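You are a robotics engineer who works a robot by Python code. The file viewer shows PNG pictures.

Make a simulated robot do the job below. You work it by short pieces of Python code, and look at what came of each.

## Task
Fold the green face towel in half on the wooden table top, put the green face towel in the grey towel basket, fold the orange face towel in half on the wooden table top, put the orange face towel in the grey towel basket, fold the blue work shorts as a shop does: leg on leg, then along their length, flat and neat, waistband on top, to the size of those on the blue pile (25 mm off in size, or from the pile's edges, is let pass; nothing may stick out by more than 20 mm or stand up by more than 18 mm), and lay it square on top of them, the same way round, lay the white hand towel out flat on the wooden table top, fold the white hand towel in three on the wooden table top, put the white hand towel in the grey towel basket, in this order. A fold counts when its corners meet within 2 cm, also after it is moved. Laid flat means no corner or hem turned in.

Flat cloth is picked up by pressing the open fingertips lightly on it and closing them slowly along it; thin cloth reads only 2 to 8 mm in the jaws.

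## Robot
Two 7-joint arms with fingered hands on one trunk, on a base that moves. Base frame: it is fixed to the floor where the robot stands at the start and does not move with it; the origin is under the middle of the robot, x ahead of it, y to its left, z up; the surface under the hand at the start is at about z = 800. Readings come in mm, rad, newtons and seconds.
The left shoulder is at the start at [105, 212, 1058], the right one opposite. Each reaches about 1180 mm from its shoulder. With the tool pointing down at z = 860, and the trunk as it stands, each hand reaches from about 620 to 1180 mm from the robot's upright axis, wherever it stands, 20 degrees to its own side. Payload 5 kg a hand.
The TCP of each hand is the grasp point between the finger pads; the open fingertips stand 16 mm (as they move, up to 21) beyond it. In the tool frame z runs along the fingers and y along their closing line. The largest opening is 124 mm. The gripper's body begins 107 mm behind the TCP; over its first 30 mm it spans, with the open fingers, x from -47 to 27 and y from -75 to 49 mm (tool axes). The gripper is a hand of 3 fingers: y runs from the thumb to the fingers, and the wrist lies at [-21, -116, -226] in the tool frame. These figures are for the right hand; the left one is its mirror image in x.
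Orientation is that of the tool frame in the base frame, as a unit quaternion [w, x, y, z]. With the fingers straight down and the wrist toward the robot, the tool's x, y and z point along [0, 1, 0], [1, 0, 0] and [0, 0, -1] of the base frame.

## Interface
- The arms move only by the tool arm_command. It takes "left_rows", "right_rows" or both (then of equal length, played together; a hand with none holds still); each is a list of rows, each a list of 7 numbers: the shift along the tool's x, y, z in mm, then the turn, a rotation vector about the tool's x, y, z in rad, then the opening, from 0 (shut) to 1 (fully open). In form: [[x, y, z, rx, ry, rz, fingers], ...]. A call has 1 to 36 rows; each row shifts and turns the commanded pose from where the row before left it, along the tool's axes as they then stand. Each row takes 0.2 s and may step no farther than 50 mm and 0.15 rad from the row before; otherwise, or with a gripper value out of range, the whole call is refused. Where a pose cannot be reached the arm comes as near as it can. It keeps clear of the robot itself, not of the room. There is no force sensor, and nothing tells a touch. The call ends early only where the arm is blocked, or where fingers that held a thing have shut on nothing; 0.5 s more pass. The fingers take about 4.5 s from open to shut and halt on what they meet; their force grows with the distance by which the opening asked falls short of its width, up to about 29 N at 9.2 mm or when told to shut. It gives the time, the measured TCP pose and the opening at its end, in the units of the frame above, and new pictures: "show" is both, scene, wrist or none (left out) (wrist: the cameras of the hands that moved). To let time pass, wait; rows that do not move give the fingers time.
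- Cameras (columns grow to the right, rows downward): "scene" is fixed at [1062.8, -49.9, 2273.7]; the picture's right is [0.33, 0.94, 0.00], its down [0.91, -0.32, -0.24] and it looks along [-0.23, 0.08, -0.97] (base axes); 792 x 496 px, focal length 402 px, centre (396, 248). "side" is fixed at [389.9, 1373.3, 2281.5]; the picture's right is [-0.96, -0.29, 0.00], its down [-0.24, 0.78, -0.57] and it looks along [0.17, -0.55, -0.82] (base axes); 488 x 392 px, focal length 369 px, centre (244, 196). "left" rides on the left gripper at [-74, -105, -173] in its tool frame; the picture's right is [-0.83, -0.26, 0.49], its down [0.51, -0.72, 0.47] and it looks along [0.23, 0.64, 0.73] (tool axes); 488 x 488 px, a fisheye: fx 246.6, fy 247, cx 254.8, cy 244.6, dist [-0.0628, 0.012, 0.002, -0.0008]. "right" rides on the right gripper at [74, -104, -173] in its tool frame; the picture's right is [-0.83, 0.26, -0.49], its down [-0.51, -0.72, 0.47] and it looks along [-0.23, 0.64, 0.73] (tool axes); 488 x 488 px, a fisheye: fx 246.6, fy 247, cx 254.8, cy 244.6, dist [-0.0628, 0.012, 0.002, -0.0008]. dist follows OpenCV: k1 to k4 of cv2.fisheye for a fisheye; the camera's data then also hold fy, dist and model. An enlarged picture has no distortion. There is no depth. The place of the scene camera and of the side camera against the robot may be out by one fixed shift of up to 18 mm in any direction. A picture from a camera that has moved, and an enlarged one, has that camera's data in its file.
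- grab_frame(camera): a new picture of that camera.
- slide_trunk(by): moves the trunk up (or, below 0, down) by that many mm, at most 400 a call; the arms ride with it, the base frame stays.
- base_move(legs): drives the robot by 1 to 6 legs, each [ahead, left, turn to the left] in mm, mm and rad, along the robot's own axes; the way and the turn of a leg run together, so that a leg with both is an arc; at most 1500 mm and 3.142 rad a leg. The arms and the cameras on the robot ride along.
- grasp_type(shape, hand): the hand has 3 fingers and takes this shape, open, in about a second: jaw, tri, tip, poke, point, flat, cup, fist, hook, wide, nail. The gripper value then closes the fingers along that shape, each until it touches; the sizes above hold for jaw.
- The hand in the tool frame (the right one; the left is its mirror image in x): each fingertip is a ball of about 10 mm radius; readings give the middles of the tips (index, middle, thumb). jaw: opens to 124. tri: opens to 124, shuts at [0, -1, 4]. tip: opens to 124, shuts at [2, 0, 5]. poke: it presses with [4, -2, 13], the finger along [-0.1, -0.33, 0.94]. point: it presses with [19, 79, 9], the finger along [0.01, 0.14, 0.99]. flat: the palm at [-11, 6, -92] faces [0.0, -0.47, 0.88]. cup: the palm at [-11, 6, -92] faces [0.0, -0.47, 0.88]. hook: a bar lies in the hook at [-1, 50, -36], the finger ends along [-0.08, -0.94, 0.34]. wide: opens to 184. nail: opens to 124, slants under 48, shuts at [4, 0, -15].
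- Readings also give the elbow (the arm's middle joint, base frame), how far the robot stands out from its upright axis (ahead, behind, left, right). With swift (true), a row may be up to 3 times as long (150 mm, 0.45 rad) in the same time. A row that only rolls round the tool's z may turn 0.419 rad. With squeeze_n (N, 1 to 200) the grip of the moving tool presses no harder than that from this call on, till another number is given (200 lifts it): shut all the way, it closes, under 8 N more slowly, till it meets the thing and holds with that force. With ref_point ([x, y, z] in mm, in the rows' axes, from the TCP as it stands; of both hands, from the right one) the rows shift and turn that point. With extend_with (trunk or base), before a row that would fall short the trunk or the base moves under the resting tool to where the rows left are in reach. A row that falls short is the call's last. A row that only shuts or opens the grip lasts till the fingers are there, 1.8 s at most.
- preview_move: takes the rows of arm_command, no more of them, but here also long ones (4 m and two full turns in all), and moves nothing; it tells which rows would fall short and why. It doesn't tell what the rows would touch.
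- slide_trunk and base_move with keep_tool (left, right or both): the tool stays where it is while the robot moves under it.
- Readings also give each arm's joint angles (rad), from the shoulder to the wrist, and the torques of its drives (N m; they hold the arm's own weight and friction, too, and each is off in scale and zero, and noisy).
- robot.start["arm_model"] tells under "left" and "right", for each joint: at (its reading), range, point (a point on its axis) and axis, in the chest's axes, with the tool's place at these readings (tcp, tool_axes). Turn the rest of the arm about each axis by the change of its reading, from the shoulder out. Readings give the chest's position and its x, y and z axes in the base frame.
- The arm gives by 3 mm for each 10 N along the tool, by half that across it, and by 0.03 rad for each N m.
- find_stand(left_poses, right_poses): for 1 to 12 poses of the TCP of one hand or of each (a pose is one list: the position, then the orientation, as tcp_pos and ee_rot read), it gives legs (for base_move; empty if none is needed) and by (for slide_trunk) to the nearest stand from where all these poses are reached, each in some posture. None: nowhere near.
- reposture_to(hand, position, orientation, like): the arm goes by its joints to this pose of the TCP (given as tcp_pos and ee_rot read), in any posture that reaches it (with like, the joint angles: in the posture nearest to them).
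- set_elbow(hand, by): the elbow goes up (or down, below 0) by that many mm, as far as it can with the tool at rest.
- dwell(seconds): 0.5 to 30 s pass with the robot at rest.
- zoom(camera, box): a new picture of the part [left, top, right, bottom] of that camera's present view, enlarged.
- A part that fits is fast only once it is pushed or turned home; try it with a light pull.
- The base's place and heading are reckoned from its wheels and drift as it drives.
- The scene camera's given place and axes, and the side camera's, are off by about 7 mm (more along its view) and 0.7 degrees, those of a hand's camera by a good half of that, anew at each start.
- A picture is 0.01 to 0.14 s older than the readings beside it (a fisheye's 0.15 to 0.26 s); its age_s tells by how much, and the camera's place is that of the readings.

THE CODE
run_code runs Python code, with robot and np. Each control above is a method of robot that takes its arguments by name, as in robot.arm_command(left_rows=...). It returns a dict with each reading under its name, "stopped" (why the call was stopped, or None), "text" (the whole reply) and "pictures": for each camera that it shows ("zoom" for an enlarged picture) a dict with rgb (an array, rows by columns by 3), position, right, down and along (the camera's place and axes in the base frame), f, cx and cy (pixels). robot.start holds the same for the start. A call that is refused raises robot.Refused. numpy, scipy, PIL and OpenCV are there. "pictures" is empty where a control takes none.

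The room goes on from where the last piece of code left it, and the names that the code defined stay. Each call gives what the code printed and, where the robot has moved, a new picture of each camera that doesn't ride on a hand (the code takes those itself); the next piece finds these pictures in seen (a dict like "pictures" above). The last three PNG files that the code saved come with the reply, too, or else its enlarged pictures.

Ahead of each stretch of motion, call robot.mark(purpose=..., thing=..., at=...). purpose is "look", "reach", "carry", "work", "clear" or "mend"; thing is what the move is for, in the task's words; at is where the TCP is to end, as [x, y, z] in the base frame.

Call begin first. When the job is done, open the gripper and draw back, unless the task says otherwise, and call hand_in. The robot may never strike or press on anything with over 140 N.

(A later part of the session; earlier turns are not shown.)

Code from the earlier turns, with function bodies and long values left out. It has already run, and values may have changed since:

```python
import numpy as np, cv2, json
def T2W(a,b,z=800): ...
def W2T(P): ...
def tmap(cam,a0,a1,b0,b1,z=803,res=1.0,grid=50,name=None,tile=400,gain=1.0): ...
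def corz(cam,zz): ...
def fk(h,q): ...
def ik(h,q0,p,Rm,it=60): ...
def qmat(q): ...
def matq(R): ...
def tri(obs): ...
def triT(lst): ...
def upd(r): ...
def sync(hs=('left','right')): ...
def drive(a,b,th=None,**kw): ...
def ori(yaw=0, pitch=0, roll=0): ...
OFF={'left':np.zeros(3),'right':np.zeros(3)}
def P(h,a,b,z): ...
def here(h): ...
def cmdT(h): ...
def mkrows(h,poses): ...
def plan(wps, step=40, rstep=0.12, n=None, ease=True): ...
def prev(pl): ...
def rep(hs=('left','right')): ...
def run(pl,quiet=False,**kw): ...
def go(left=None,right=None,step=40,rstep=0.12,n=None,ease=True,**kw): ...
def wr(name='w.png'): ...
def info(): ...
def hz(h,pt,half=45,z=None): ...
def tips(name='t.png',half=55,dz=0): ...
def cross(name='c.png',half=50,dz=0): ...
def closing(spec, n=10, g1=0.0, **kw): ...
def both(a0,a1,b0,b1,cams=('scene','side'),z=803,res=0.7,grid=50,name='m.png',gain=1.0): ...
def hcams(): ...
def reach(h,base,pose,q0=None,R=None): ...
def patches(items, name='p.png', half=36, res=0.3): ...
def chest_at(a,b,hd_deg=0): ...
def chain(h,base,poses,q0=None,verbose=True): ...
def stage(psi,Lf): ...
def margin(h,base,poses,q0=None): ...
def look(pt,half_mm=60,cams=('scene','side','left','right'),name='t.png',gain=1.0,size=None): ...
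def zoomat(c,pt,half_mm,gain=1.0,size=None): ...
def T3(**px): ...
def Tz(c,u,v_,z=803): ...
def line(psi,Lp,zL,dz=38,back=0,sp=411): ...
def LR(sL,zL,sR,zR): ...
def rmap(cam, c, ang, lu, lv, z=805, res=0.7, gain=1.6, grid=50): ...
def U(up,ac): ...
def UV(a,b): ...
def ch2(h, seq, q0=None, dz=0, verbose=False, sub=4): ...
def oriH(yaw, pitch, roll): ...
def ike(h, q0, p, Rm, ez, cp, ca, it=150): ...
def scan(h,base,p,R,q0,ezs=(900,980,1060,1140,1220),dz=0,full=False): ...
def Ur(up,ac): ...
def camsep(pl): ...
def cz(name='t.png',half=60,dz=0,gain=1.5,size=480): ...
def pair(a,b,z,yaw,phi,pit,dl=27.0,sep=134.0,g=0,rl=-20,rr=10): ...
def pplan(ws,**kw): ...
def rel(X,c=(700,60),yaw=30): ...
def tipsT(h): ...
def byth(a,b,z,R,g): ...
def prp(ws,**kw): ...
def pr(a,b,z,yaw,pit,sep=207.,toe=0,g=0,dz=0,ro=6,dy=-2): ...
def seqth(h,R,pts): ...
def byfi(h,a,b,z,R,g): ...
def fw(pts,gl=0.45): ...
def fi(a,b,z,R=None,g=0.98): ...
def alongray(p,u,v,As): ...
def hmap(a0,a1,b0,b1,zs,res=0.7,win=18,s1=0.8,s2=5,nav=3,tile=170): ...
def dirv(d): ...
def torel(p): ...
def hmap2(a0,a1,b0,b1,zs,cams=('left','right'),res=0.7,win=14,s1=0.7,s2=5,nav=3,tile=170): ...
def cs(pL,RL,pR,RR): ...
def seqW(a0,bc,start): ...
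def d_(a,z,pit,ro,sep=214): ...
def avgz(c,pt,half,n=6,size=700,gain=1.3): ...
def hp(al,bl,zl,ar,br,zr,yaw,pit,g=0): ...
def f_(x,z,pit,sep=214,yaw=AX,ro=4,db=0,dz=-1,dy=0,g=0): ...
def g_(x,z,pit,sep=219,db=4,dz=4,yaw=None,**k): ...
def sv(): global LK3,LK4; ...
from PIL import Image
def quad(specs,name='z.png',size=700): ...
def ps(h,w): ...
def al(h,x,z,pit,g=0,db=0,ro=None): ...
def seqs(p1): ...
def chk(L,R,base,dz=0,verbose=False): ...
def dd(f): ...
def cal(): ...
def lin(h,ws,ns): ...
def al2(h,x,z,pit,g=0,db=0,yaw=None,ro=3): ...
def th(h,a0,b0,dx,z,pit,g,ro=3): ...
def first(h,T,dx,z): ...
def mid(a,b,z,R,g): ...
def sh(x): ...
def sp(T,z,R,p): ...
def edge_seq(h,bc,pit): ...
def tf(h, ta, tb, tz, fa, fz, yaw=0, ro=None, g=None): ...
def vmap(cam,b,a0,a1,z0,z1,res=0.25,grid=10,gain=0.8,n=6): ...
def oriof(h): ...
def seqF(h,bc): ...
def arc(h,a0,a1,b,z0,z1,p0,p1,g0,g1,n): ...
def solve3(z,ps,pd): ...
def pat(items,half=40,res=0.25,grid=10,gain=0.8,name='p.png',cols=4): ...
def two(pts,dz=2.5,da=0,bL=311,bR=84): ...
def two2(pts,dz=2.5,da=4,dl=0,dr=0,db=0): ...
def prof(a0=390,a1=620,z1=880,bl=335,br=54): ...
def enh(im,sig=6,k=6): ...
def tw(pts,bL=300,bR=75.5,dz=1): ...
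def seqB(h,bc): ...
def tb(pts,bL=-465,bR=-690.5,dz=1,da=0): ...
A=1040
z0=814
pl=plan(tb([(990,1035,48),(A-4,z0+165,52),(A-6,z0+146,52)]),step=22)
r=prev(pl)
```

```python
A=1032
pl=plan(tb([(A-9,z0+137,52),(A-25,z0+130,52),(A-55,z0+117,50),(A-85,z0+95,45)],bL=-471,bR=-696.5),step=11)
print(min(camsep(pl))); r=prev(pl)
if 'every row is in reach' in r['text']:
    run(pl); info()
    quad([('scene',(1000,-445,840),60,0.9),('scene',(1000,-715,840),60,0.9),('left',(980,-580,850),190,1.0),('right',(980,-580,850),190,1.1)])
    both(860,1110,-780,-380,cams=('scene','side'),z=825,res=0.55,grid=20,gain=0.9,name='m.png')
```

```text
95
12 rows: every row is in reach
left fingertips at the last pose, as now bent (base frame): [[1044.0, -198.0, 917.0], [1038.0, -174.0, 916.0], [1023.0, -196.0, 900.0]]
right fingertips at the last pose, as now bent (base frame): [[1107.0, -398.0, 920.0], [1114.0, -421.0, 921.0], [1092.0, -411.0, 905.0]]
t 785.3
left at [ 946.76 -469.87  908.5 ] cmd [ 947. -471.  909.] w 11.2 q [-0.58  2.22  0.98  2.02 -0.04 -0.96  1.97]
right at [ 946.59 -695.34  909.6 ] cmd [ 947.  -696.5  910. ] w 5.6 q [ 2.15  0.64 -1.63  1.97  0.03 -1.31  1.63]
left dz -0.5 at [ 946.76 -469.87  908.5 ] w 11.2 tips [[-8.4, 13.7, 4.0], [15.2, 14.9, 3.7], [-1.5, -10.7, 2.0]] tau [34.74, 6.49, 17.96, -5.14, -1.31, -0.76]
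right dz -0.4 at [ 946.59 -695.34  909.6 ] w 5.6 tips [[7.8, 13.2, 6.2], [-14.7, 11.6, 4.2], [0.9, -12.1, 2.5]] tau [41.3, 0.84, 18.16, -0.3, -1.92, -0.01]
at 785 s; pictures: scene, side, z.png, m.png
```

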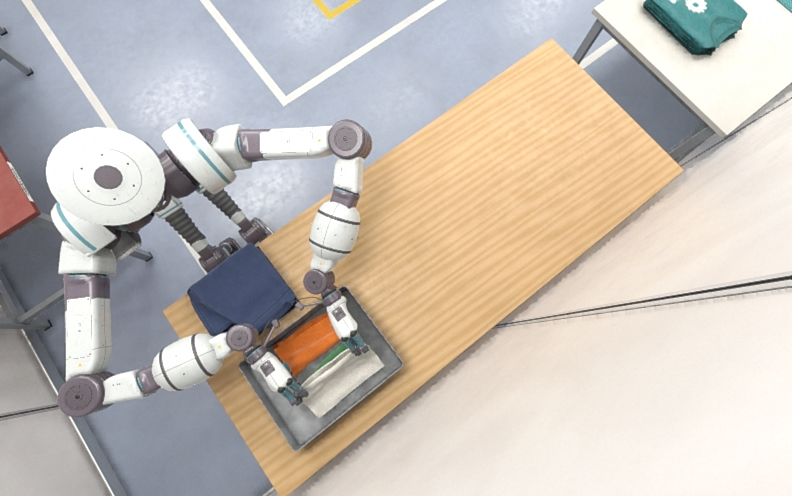

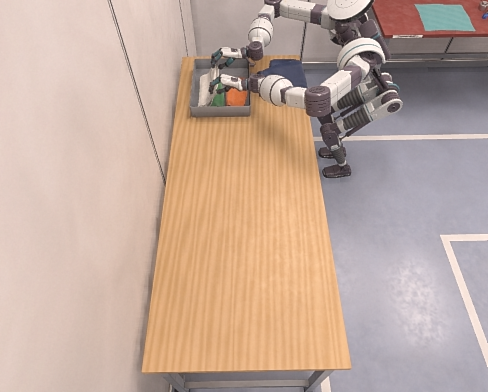

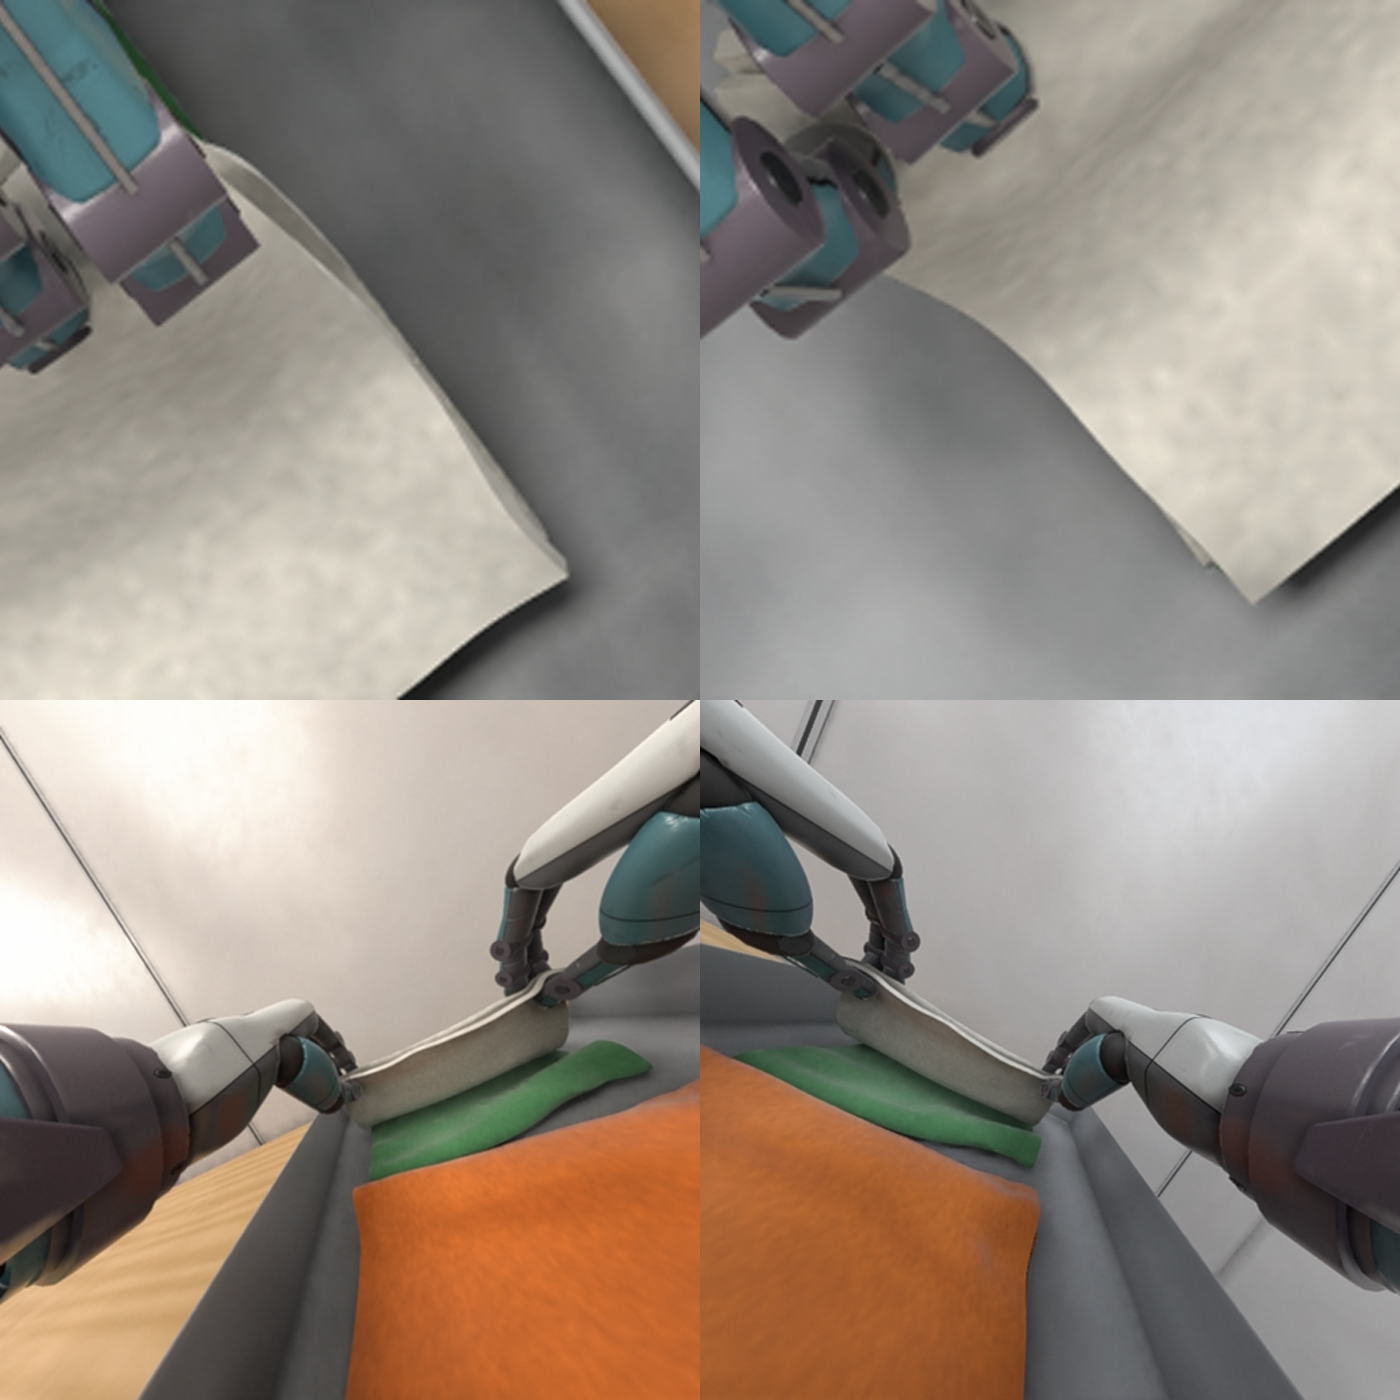

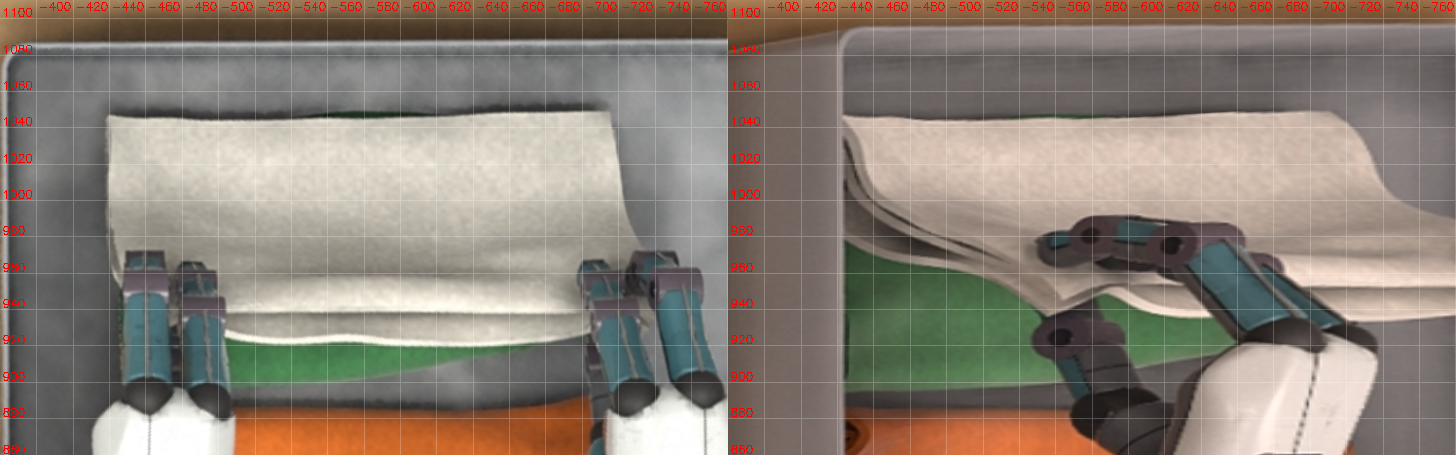

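```python
Image.fromarray(vmap('side',-441,900,1070,795,940,res=0.17,n=10,gain=1.0)).save('v.png')
quad([('scene',(1035,-445,825),30,1.0),('scene',(1035,-720,825),30,1.0),('side',(1010,-720,830),60,1.0),('side',(1010,-441,835),50,1.0)])
```

```text
at 785 s; pictures: v.png, z.png
```

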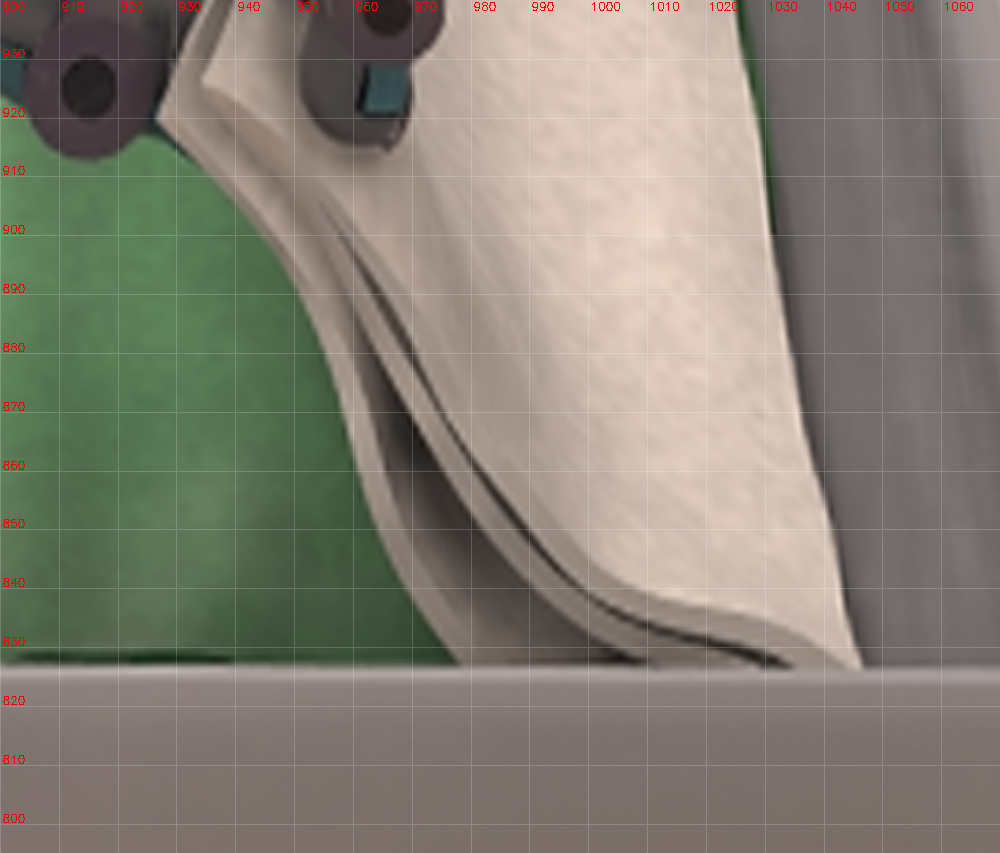

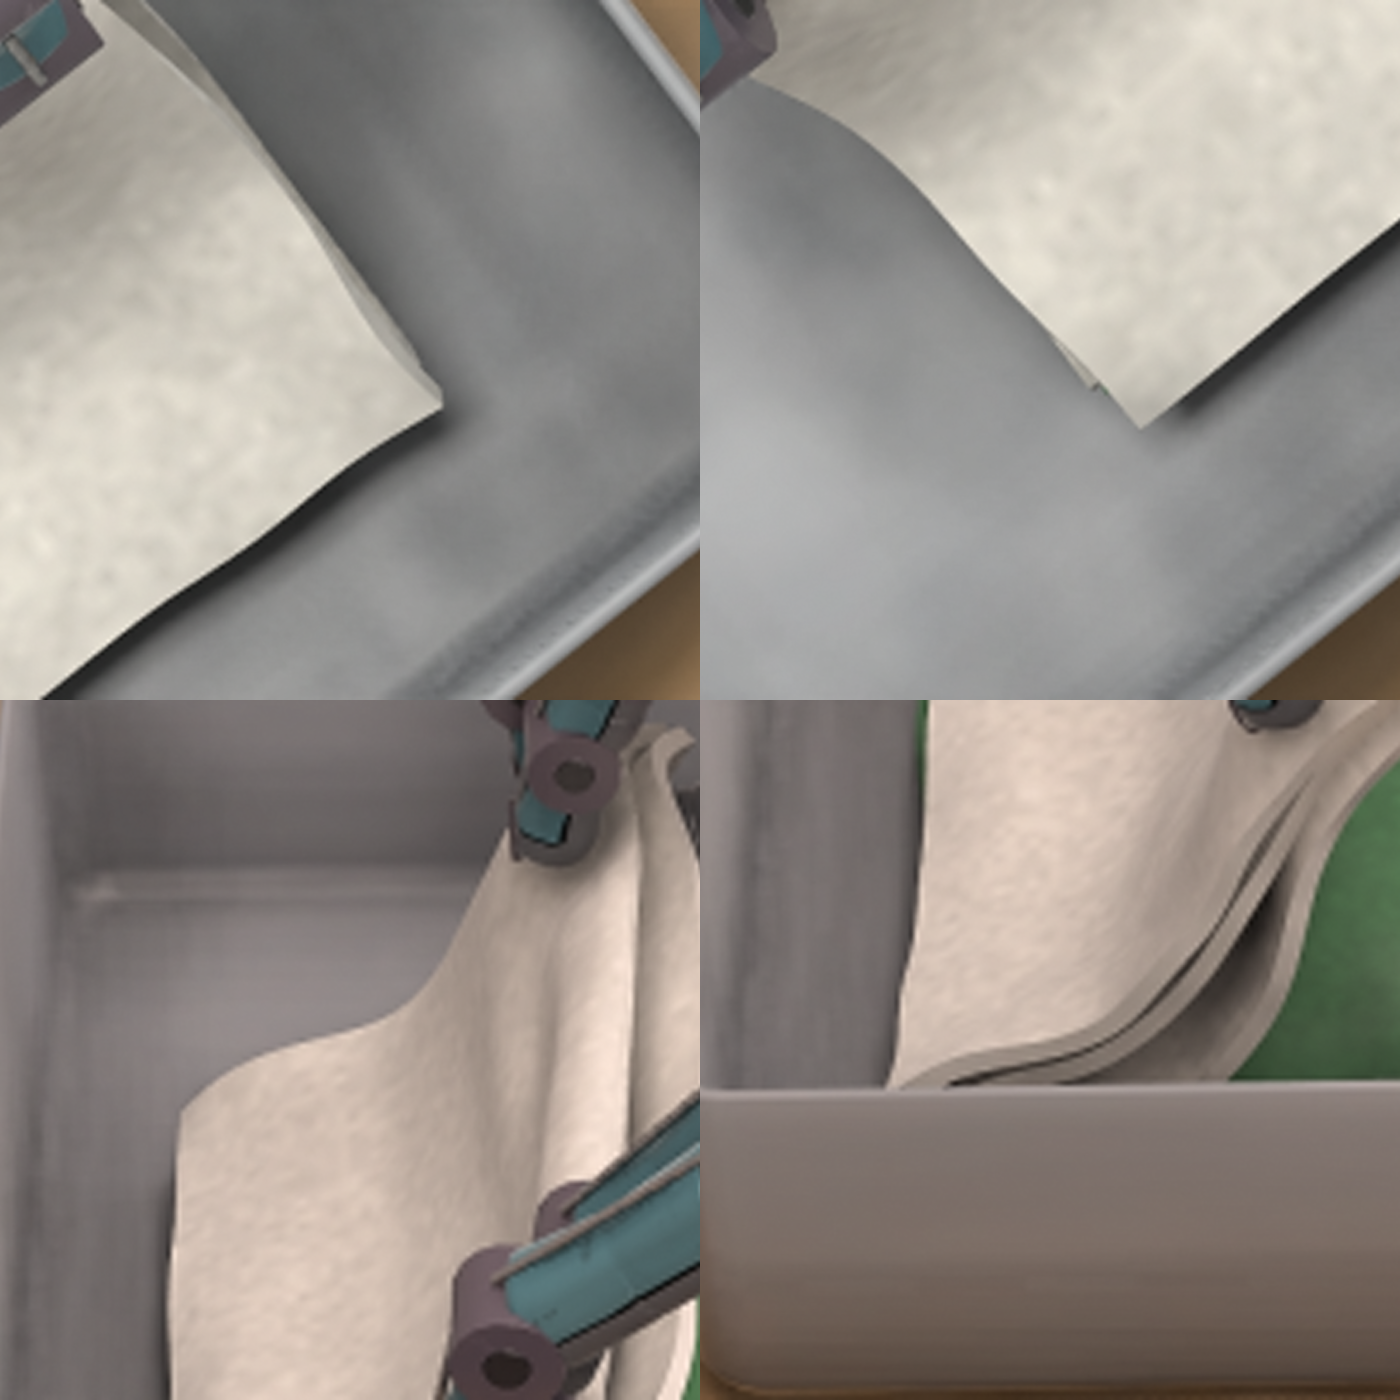

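```python
pl=plan(tb([(930,896,41),(915,878,35)],bL=-471,bR=-696.5,dz=2),step=8)
print(min(camsep(pl))); r=prev(pl)
if 'every row is in reach' in r['text']:
    run(pl); info()
    Image.fromarray(vmap('side',-441,880,1060,795,910,res=0.17,n=10,gain=1.0)).save('v.png')
    quad([('scene',(1030,-445,825),35,1.0),('scene',(1030,-720,825),35,1.0),('left',(930,-580,845),170,1.0),('right',(930,-580,845),170,1.1)])
    both(840,1090,-780,-380,cams=('scene','side'),z=830,res=0.55,grid=20,gain=0.9,name='m.png')
```

```text
95
8 rows: every row is in reach
left fingertips at the last pose, as now bent (base frame): [[1014.0, -207.0, 883.0], [1008.0, -184.0, 883.0], [991.0, -206.0, 870.0]]
right fingertips at the last pose, as now bent (base frame): [[1077.0, -407.0, 888.0], [1083.0, -430.0, 888.0], [1059.0, -421.0, 876.0]]
t 787.3
left at [ 913.59 -470.4   877.6 ] cmd [ 915. -471.  878.] w 10.4 q [-0.52  2.22  0.93  2.06  0.18 -0.93  1.87]
right at [ 913.71 -695.96  879.6 ] cmd [ 915.  -696.5  880. ] w 4.3 q [ 2.16  0.65 -1.62  2.01  0.23 -1.35  1.59]
left dz -0.4 at [ 913.59 -470.4   877.6 ] w 10.4 tips [[-8.1, 13.8, 5.4], [15.2, 14.9, 3.7], [-1.5, -10.7, 2.0]] tau [34.45, 7.23, 17.04, -4.97, -1.2, -0.4]
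right dz -0.4 at [ 913.71 -695.96  879.6 ] w 4.3 tips [[8.6, 11.8, 6.0], [-14.7, 11.6, 4.2], [0.9, -12.1, 2.5]] tau [41.07, -0.91, 18.03, 1.16, -1.92, 0.06]
at 787 s; pictures: scene, side, v.png, z.png, m.png
```

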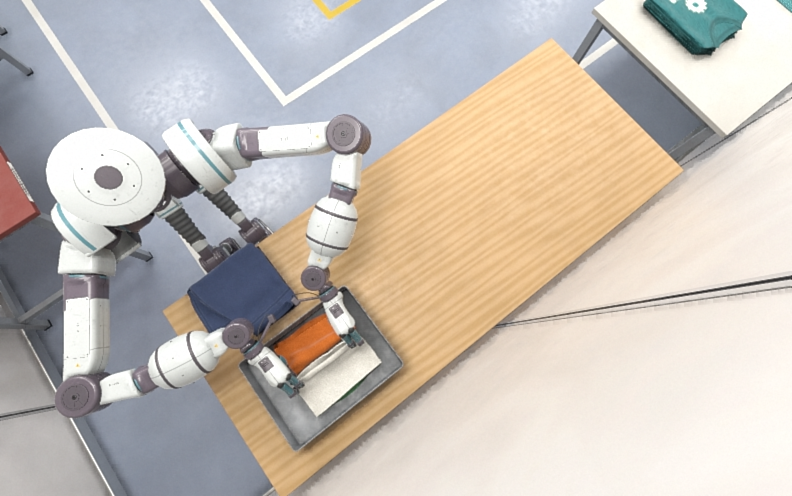

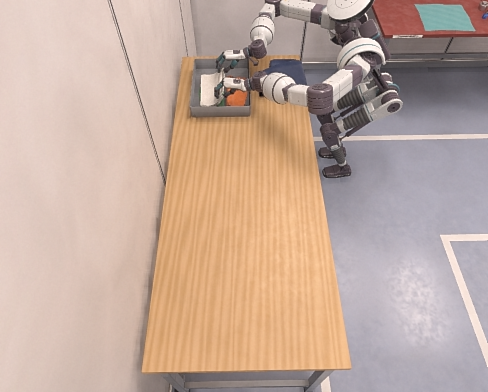

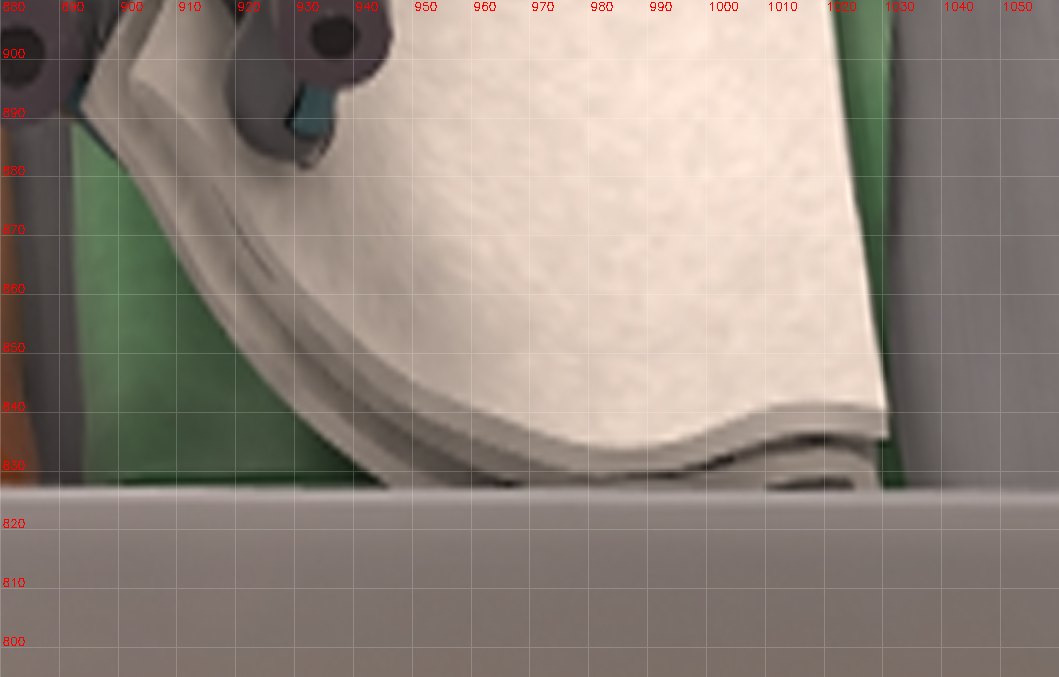

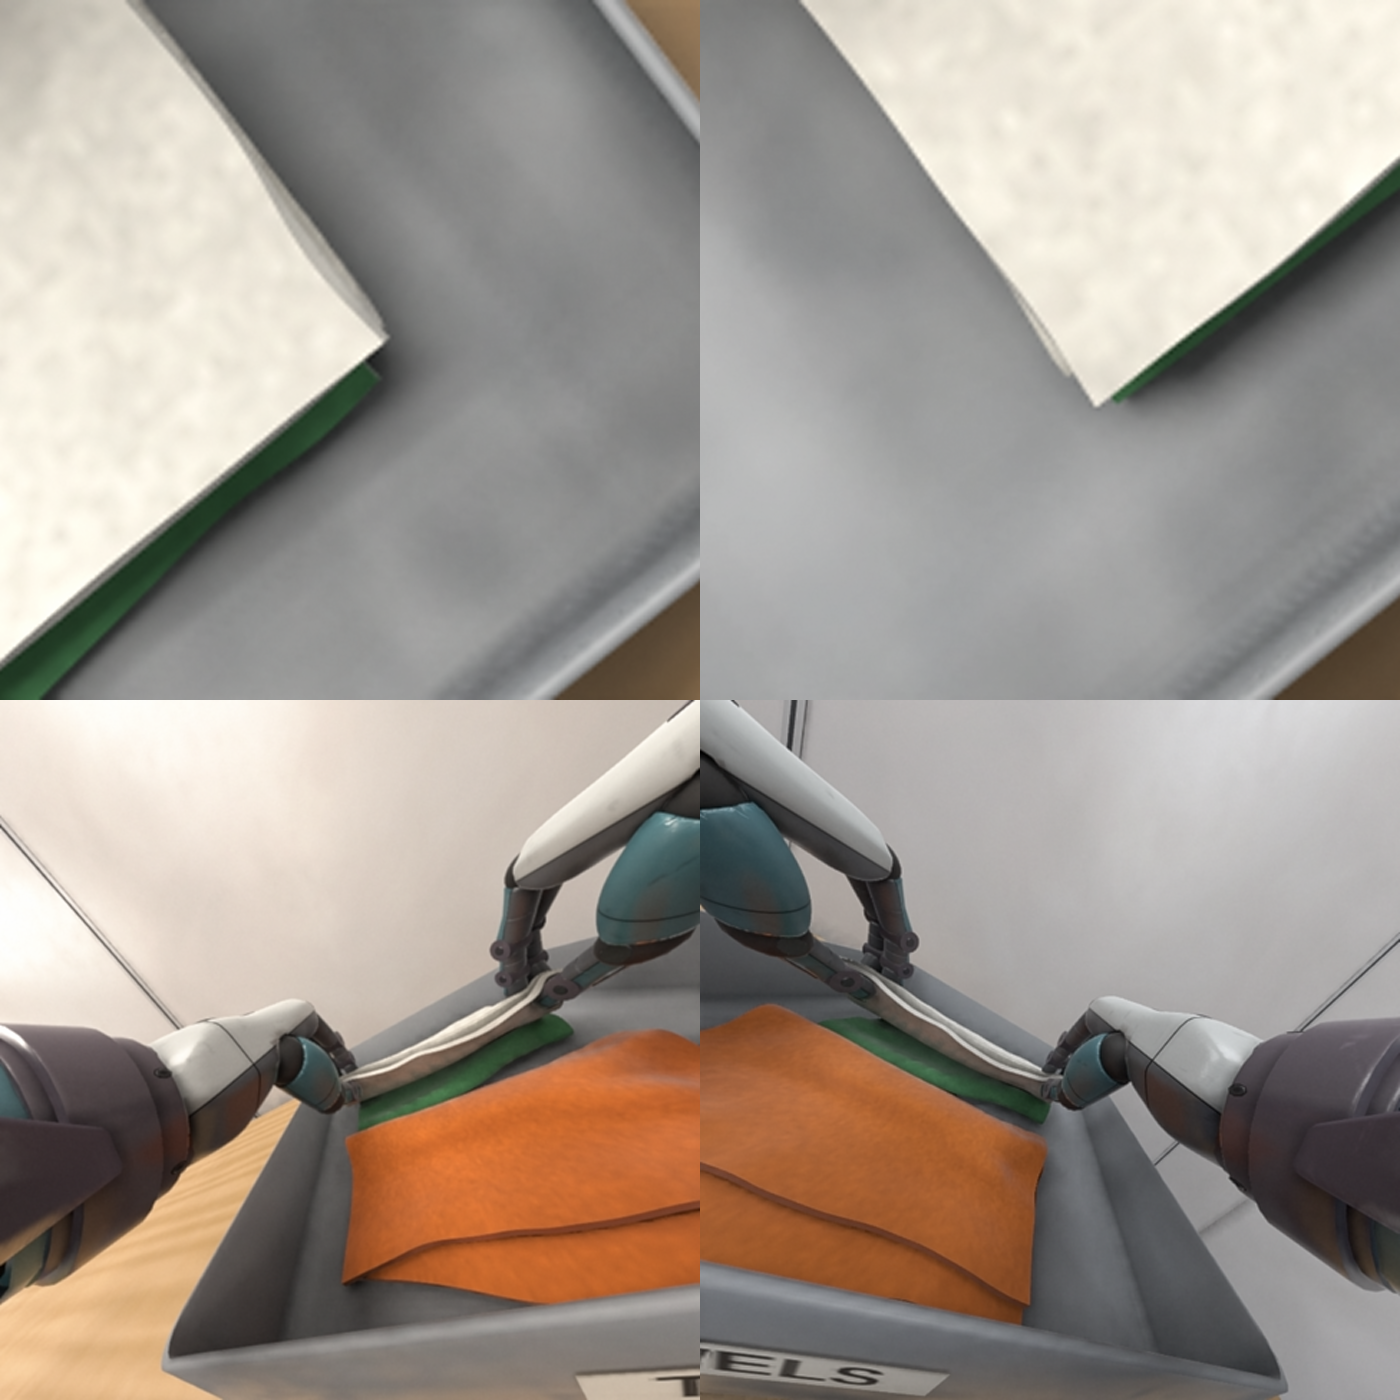

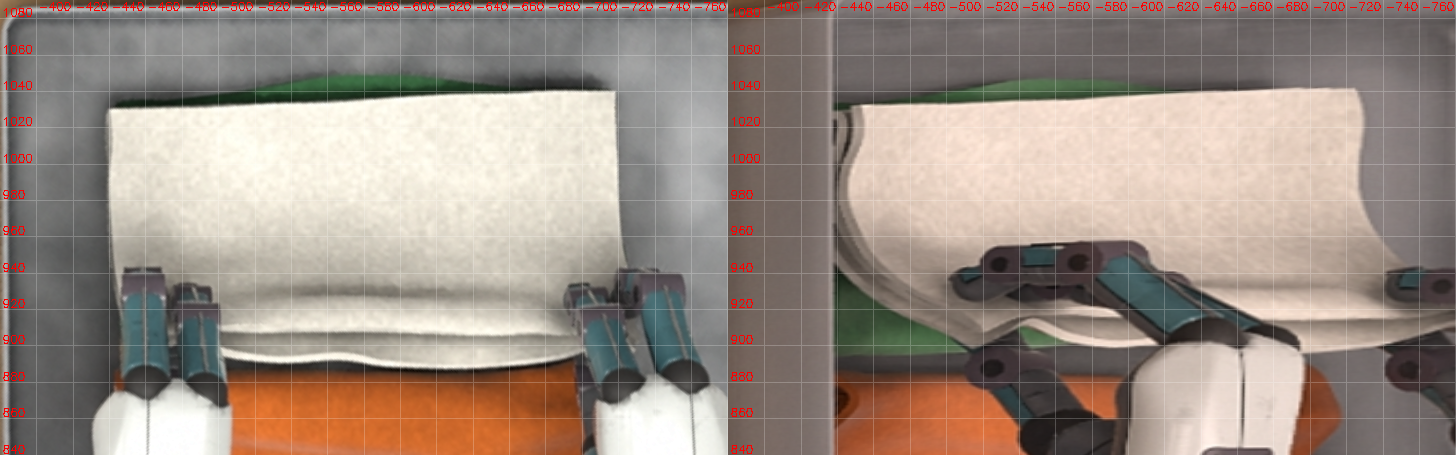

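```python
pl=plan({'left':[(907,-471,861,ori(0,30,-3),0)],'right':[(901,-696.5,865,ori(0,30,2),0)]},step=7)
print(min(camsep(pl))); run(pl); info(); print(tipsT('left'),tipsT('right'))
Image.fromarray(vmap('side',-441,870,1050,795,900,res=0.17,n=10,gain=1.0)).save('v.png')
quad([('scene',(1030,-720,825),35,1.0),('side',(910,-700,865),45,1.0),('left',(905,-470,850),60,1.0),('right',(900,-697,850),60,1.1)])
both(840,1090,-780,-380,cams=('scene','side'),z=830,res=0.55,grid=20,gain=0.9,name='m.png')
```

```text
95
t 788.9
left at [ 905.93 -470.11  860.8 ] cmd [ 907. -471.  861.] w 10.4 q [-0.5   2.23  0.91  2.05  0.28 -0.9   1.83]
right at [ 900.   -695.24  864.8 ] cmd [ 901.  -696.5  865. ] w 4.2 q [ 2.17  0.65 -1.62  2.02  0.32 -1.36  1.57]
left dz -0.2 at [ 905.93 -470.11  860.8 ] w 10.4 tips [[-8.4, 13.3, 3.7], [14.7, 14.0, 3.9], [-0.6, -11.6, 2.6]] tau [34.53, 7.03, 17.38, -5.36, -1.16, -0.39]
right dz -0.2 at [ 900.   -695.24  864.8 ] w 4.2 tips [[8.6, 11.8, 6.0], [-14.7, 11.6, 4.2], [0.9, -12.1, 2.5]] tau [38.99, 0.2, 16.99, 1.18, -1.86, 0.07]
[[ 919.1 -478.7  864.7]
 [ 920.4 -455.6  863.8]
 [ 897.2 -470.8  852.8]] [[ 913.1 -686.5  865.8]
 [ 912.4 -709.8  866.6]
 [ 890.8 -694.3  856.6]]
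at 789 s; pictures: scene, side, v.png, z.png, m.png
```

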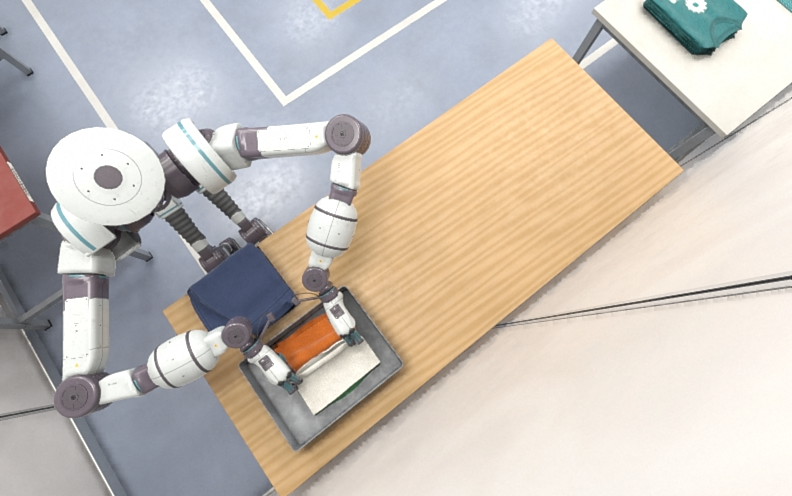

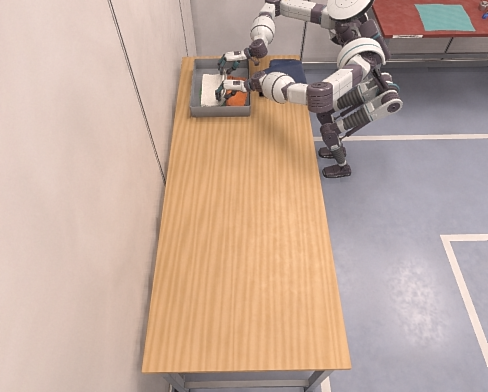

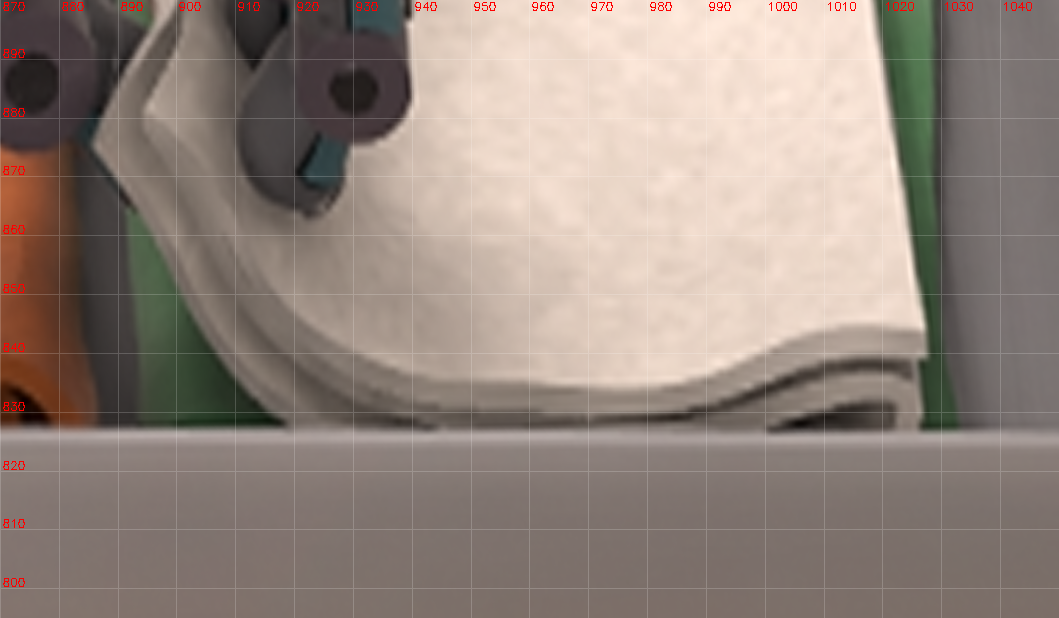

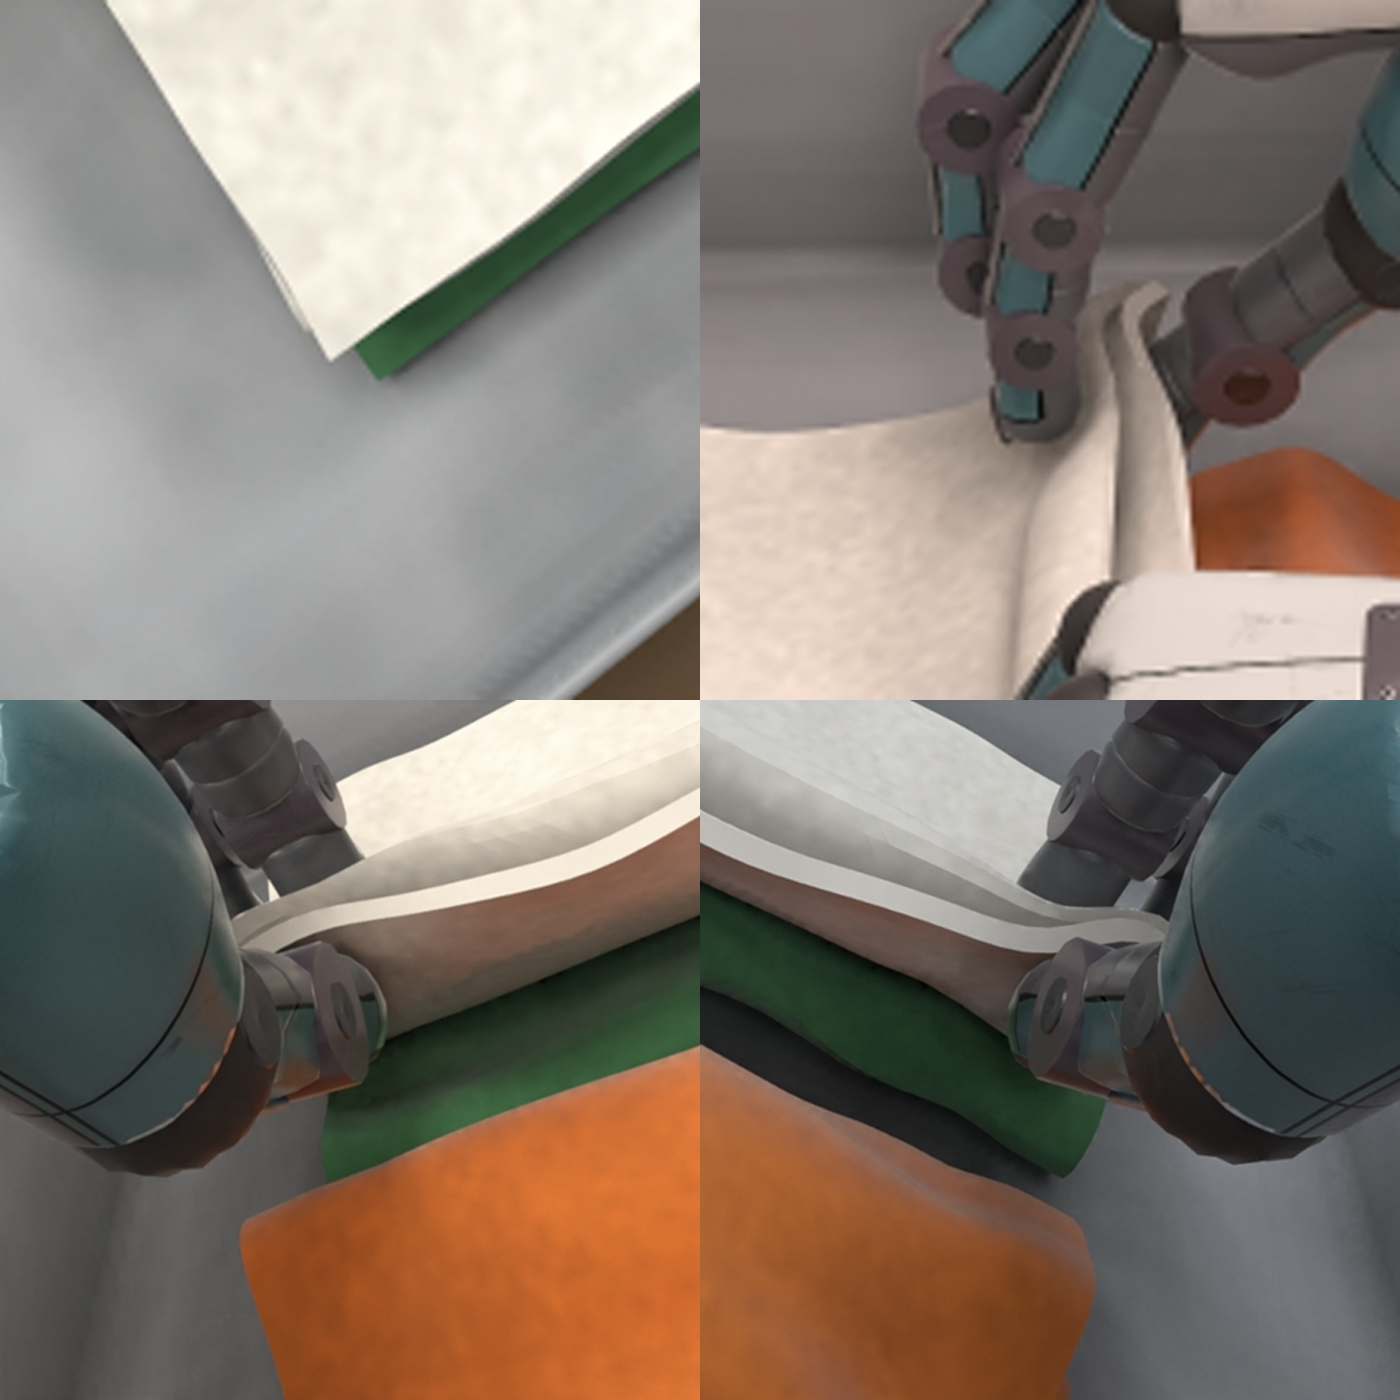

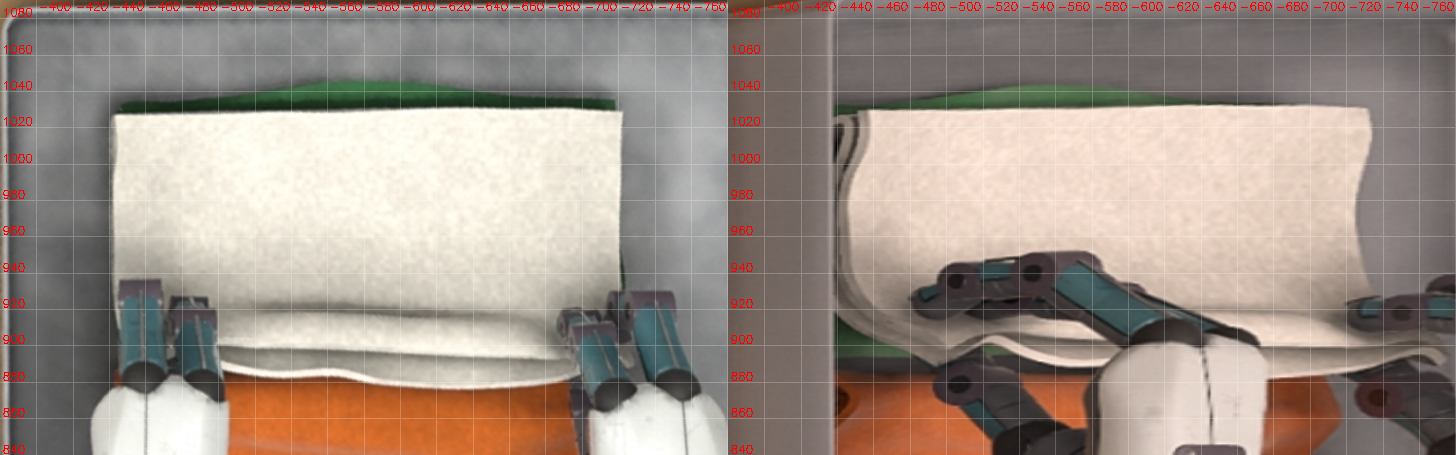

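```python
robot.mark(purpose='clear',thing='white hand towel',at=T2W(860,-470,900).tolist())
Lw=[(906,-471,863,ori(0,29,-3),0.17), tf('left',868,-471,853,921,873), tf('left',846,-471,856,916,878), tf('left',838,-471,876,908,898)]
Rw=[(900,-696.5,867,ori(0,29,2),0.17), tf('right',862,-696.5,858,915,877), tf('right',842,-696.5,861,912,882), tf('right',834,-696.5,880,904,902)]
pl={'left':lin('left',Lw,[4,4,3,2]),'right':lin('right',Rw,[4,4,3,2])}
print(camsep(pl)); r=prev(pl)
for h in ('left','right'):
    sx=-1 if h=='left' else 1
    print(h,[np.round(W2T(p+R@[74*sx,-104,-173])+OFF[h])[[0,2]].tolist() for p,R,g in pl[h][::3]],[np.round(W2T(p+R@[0,-83,-100])+OFF[h])[[0,2]].tolist() for p,R,g in pl[h][::3]])
if 'every row is in reach' in r['text']:
    run(pl); info()
    Image.fromarray(vmap('side',-441,850,1050,795,900,res=0.17,n=10,gain=1.0)).save('v.png')
    quad([('scene',(885,-720,835),45,1.0),('side',(890,-700,845),45,1.0),('left',(880,-460,835),60,1.0),('right',(880,-705,835),60,1.1)])
    both(820,1070,-780,-380,cams=('scene','side'),z=835,res=0.55,grid=20,gain=0.9,name='m.png')
```

```text
[96, 96, 96, 96, 96, 96, 96, 96, 96, 96, 96, 96, 96]
13 rows: every row is in reach
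left fingertips at the last pose, as now bent (base frame): [[972.0, -219.0, 892.0], [967.0, -196.0, 891.0], [947.0, -219.0, 886.0]]
right fingertips at the last pose, as now bent (base frame): [[1031.0, -421.0, 899.0], [1038.0, -444.0, 900.0], [1011.0, -436.0, 894.0]]
left [[729.0, 963.0], [729.0, 967.0], [730.0, 986.0], [727.0, 1001.0], [717.0, 1026.0]] [[785.0, 907.0], [785.0, 910.0], [780.0, 924.0], [773.0, 936.0], [762.0, 959.0]]
right [[723.0, 966.0], [724.0, 970.0], [726.0, 991.0], [725.0, 1007.0], [714.0, 1029.0]] [[779.0, 911.0], [779.0, 914.0], [775.0, 930.0], [769.0, 942.0], [758.0, 964.0]]
t 792.1
left at [ 870.7 -470.2  891.4] cmd [ 871.93 -470.82  891.01] w 50.0 q [-0.31  2.25  0.83  2.07  0.71 -0.84  1.61]
right at [ 866.73 -695.75  895.7 ] cmd [ 867.93 -696.62  895.02] w 51.7 q [ 2.24  0.66 -1.55  2.03  0.64 -1.41  1.47]
left dz 0.4 at [ 870.7 -470.2  891.4] w 50.0 tips [[-8.4, 36.5, 5.7], [16.0, 35.9, 4.9], [-0.4, -37.4, 4.0]] tau [32.67, 11.07, 16.94, -7.58, -1.03, 0.53]
right dz 0.7 at [ 866.73 -695.75  895.7 ] w 51.7 tips [[8.6, 35.0, 5.3], [-15.6, 37.0, 5.7], [0.4, -36.7, 4.1]] tau [39.72, -2.61, 18.01, -0.83, -1.6, 0.22]
at 792 s; pictures: scene, side, v.png, z.png, m.png
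```

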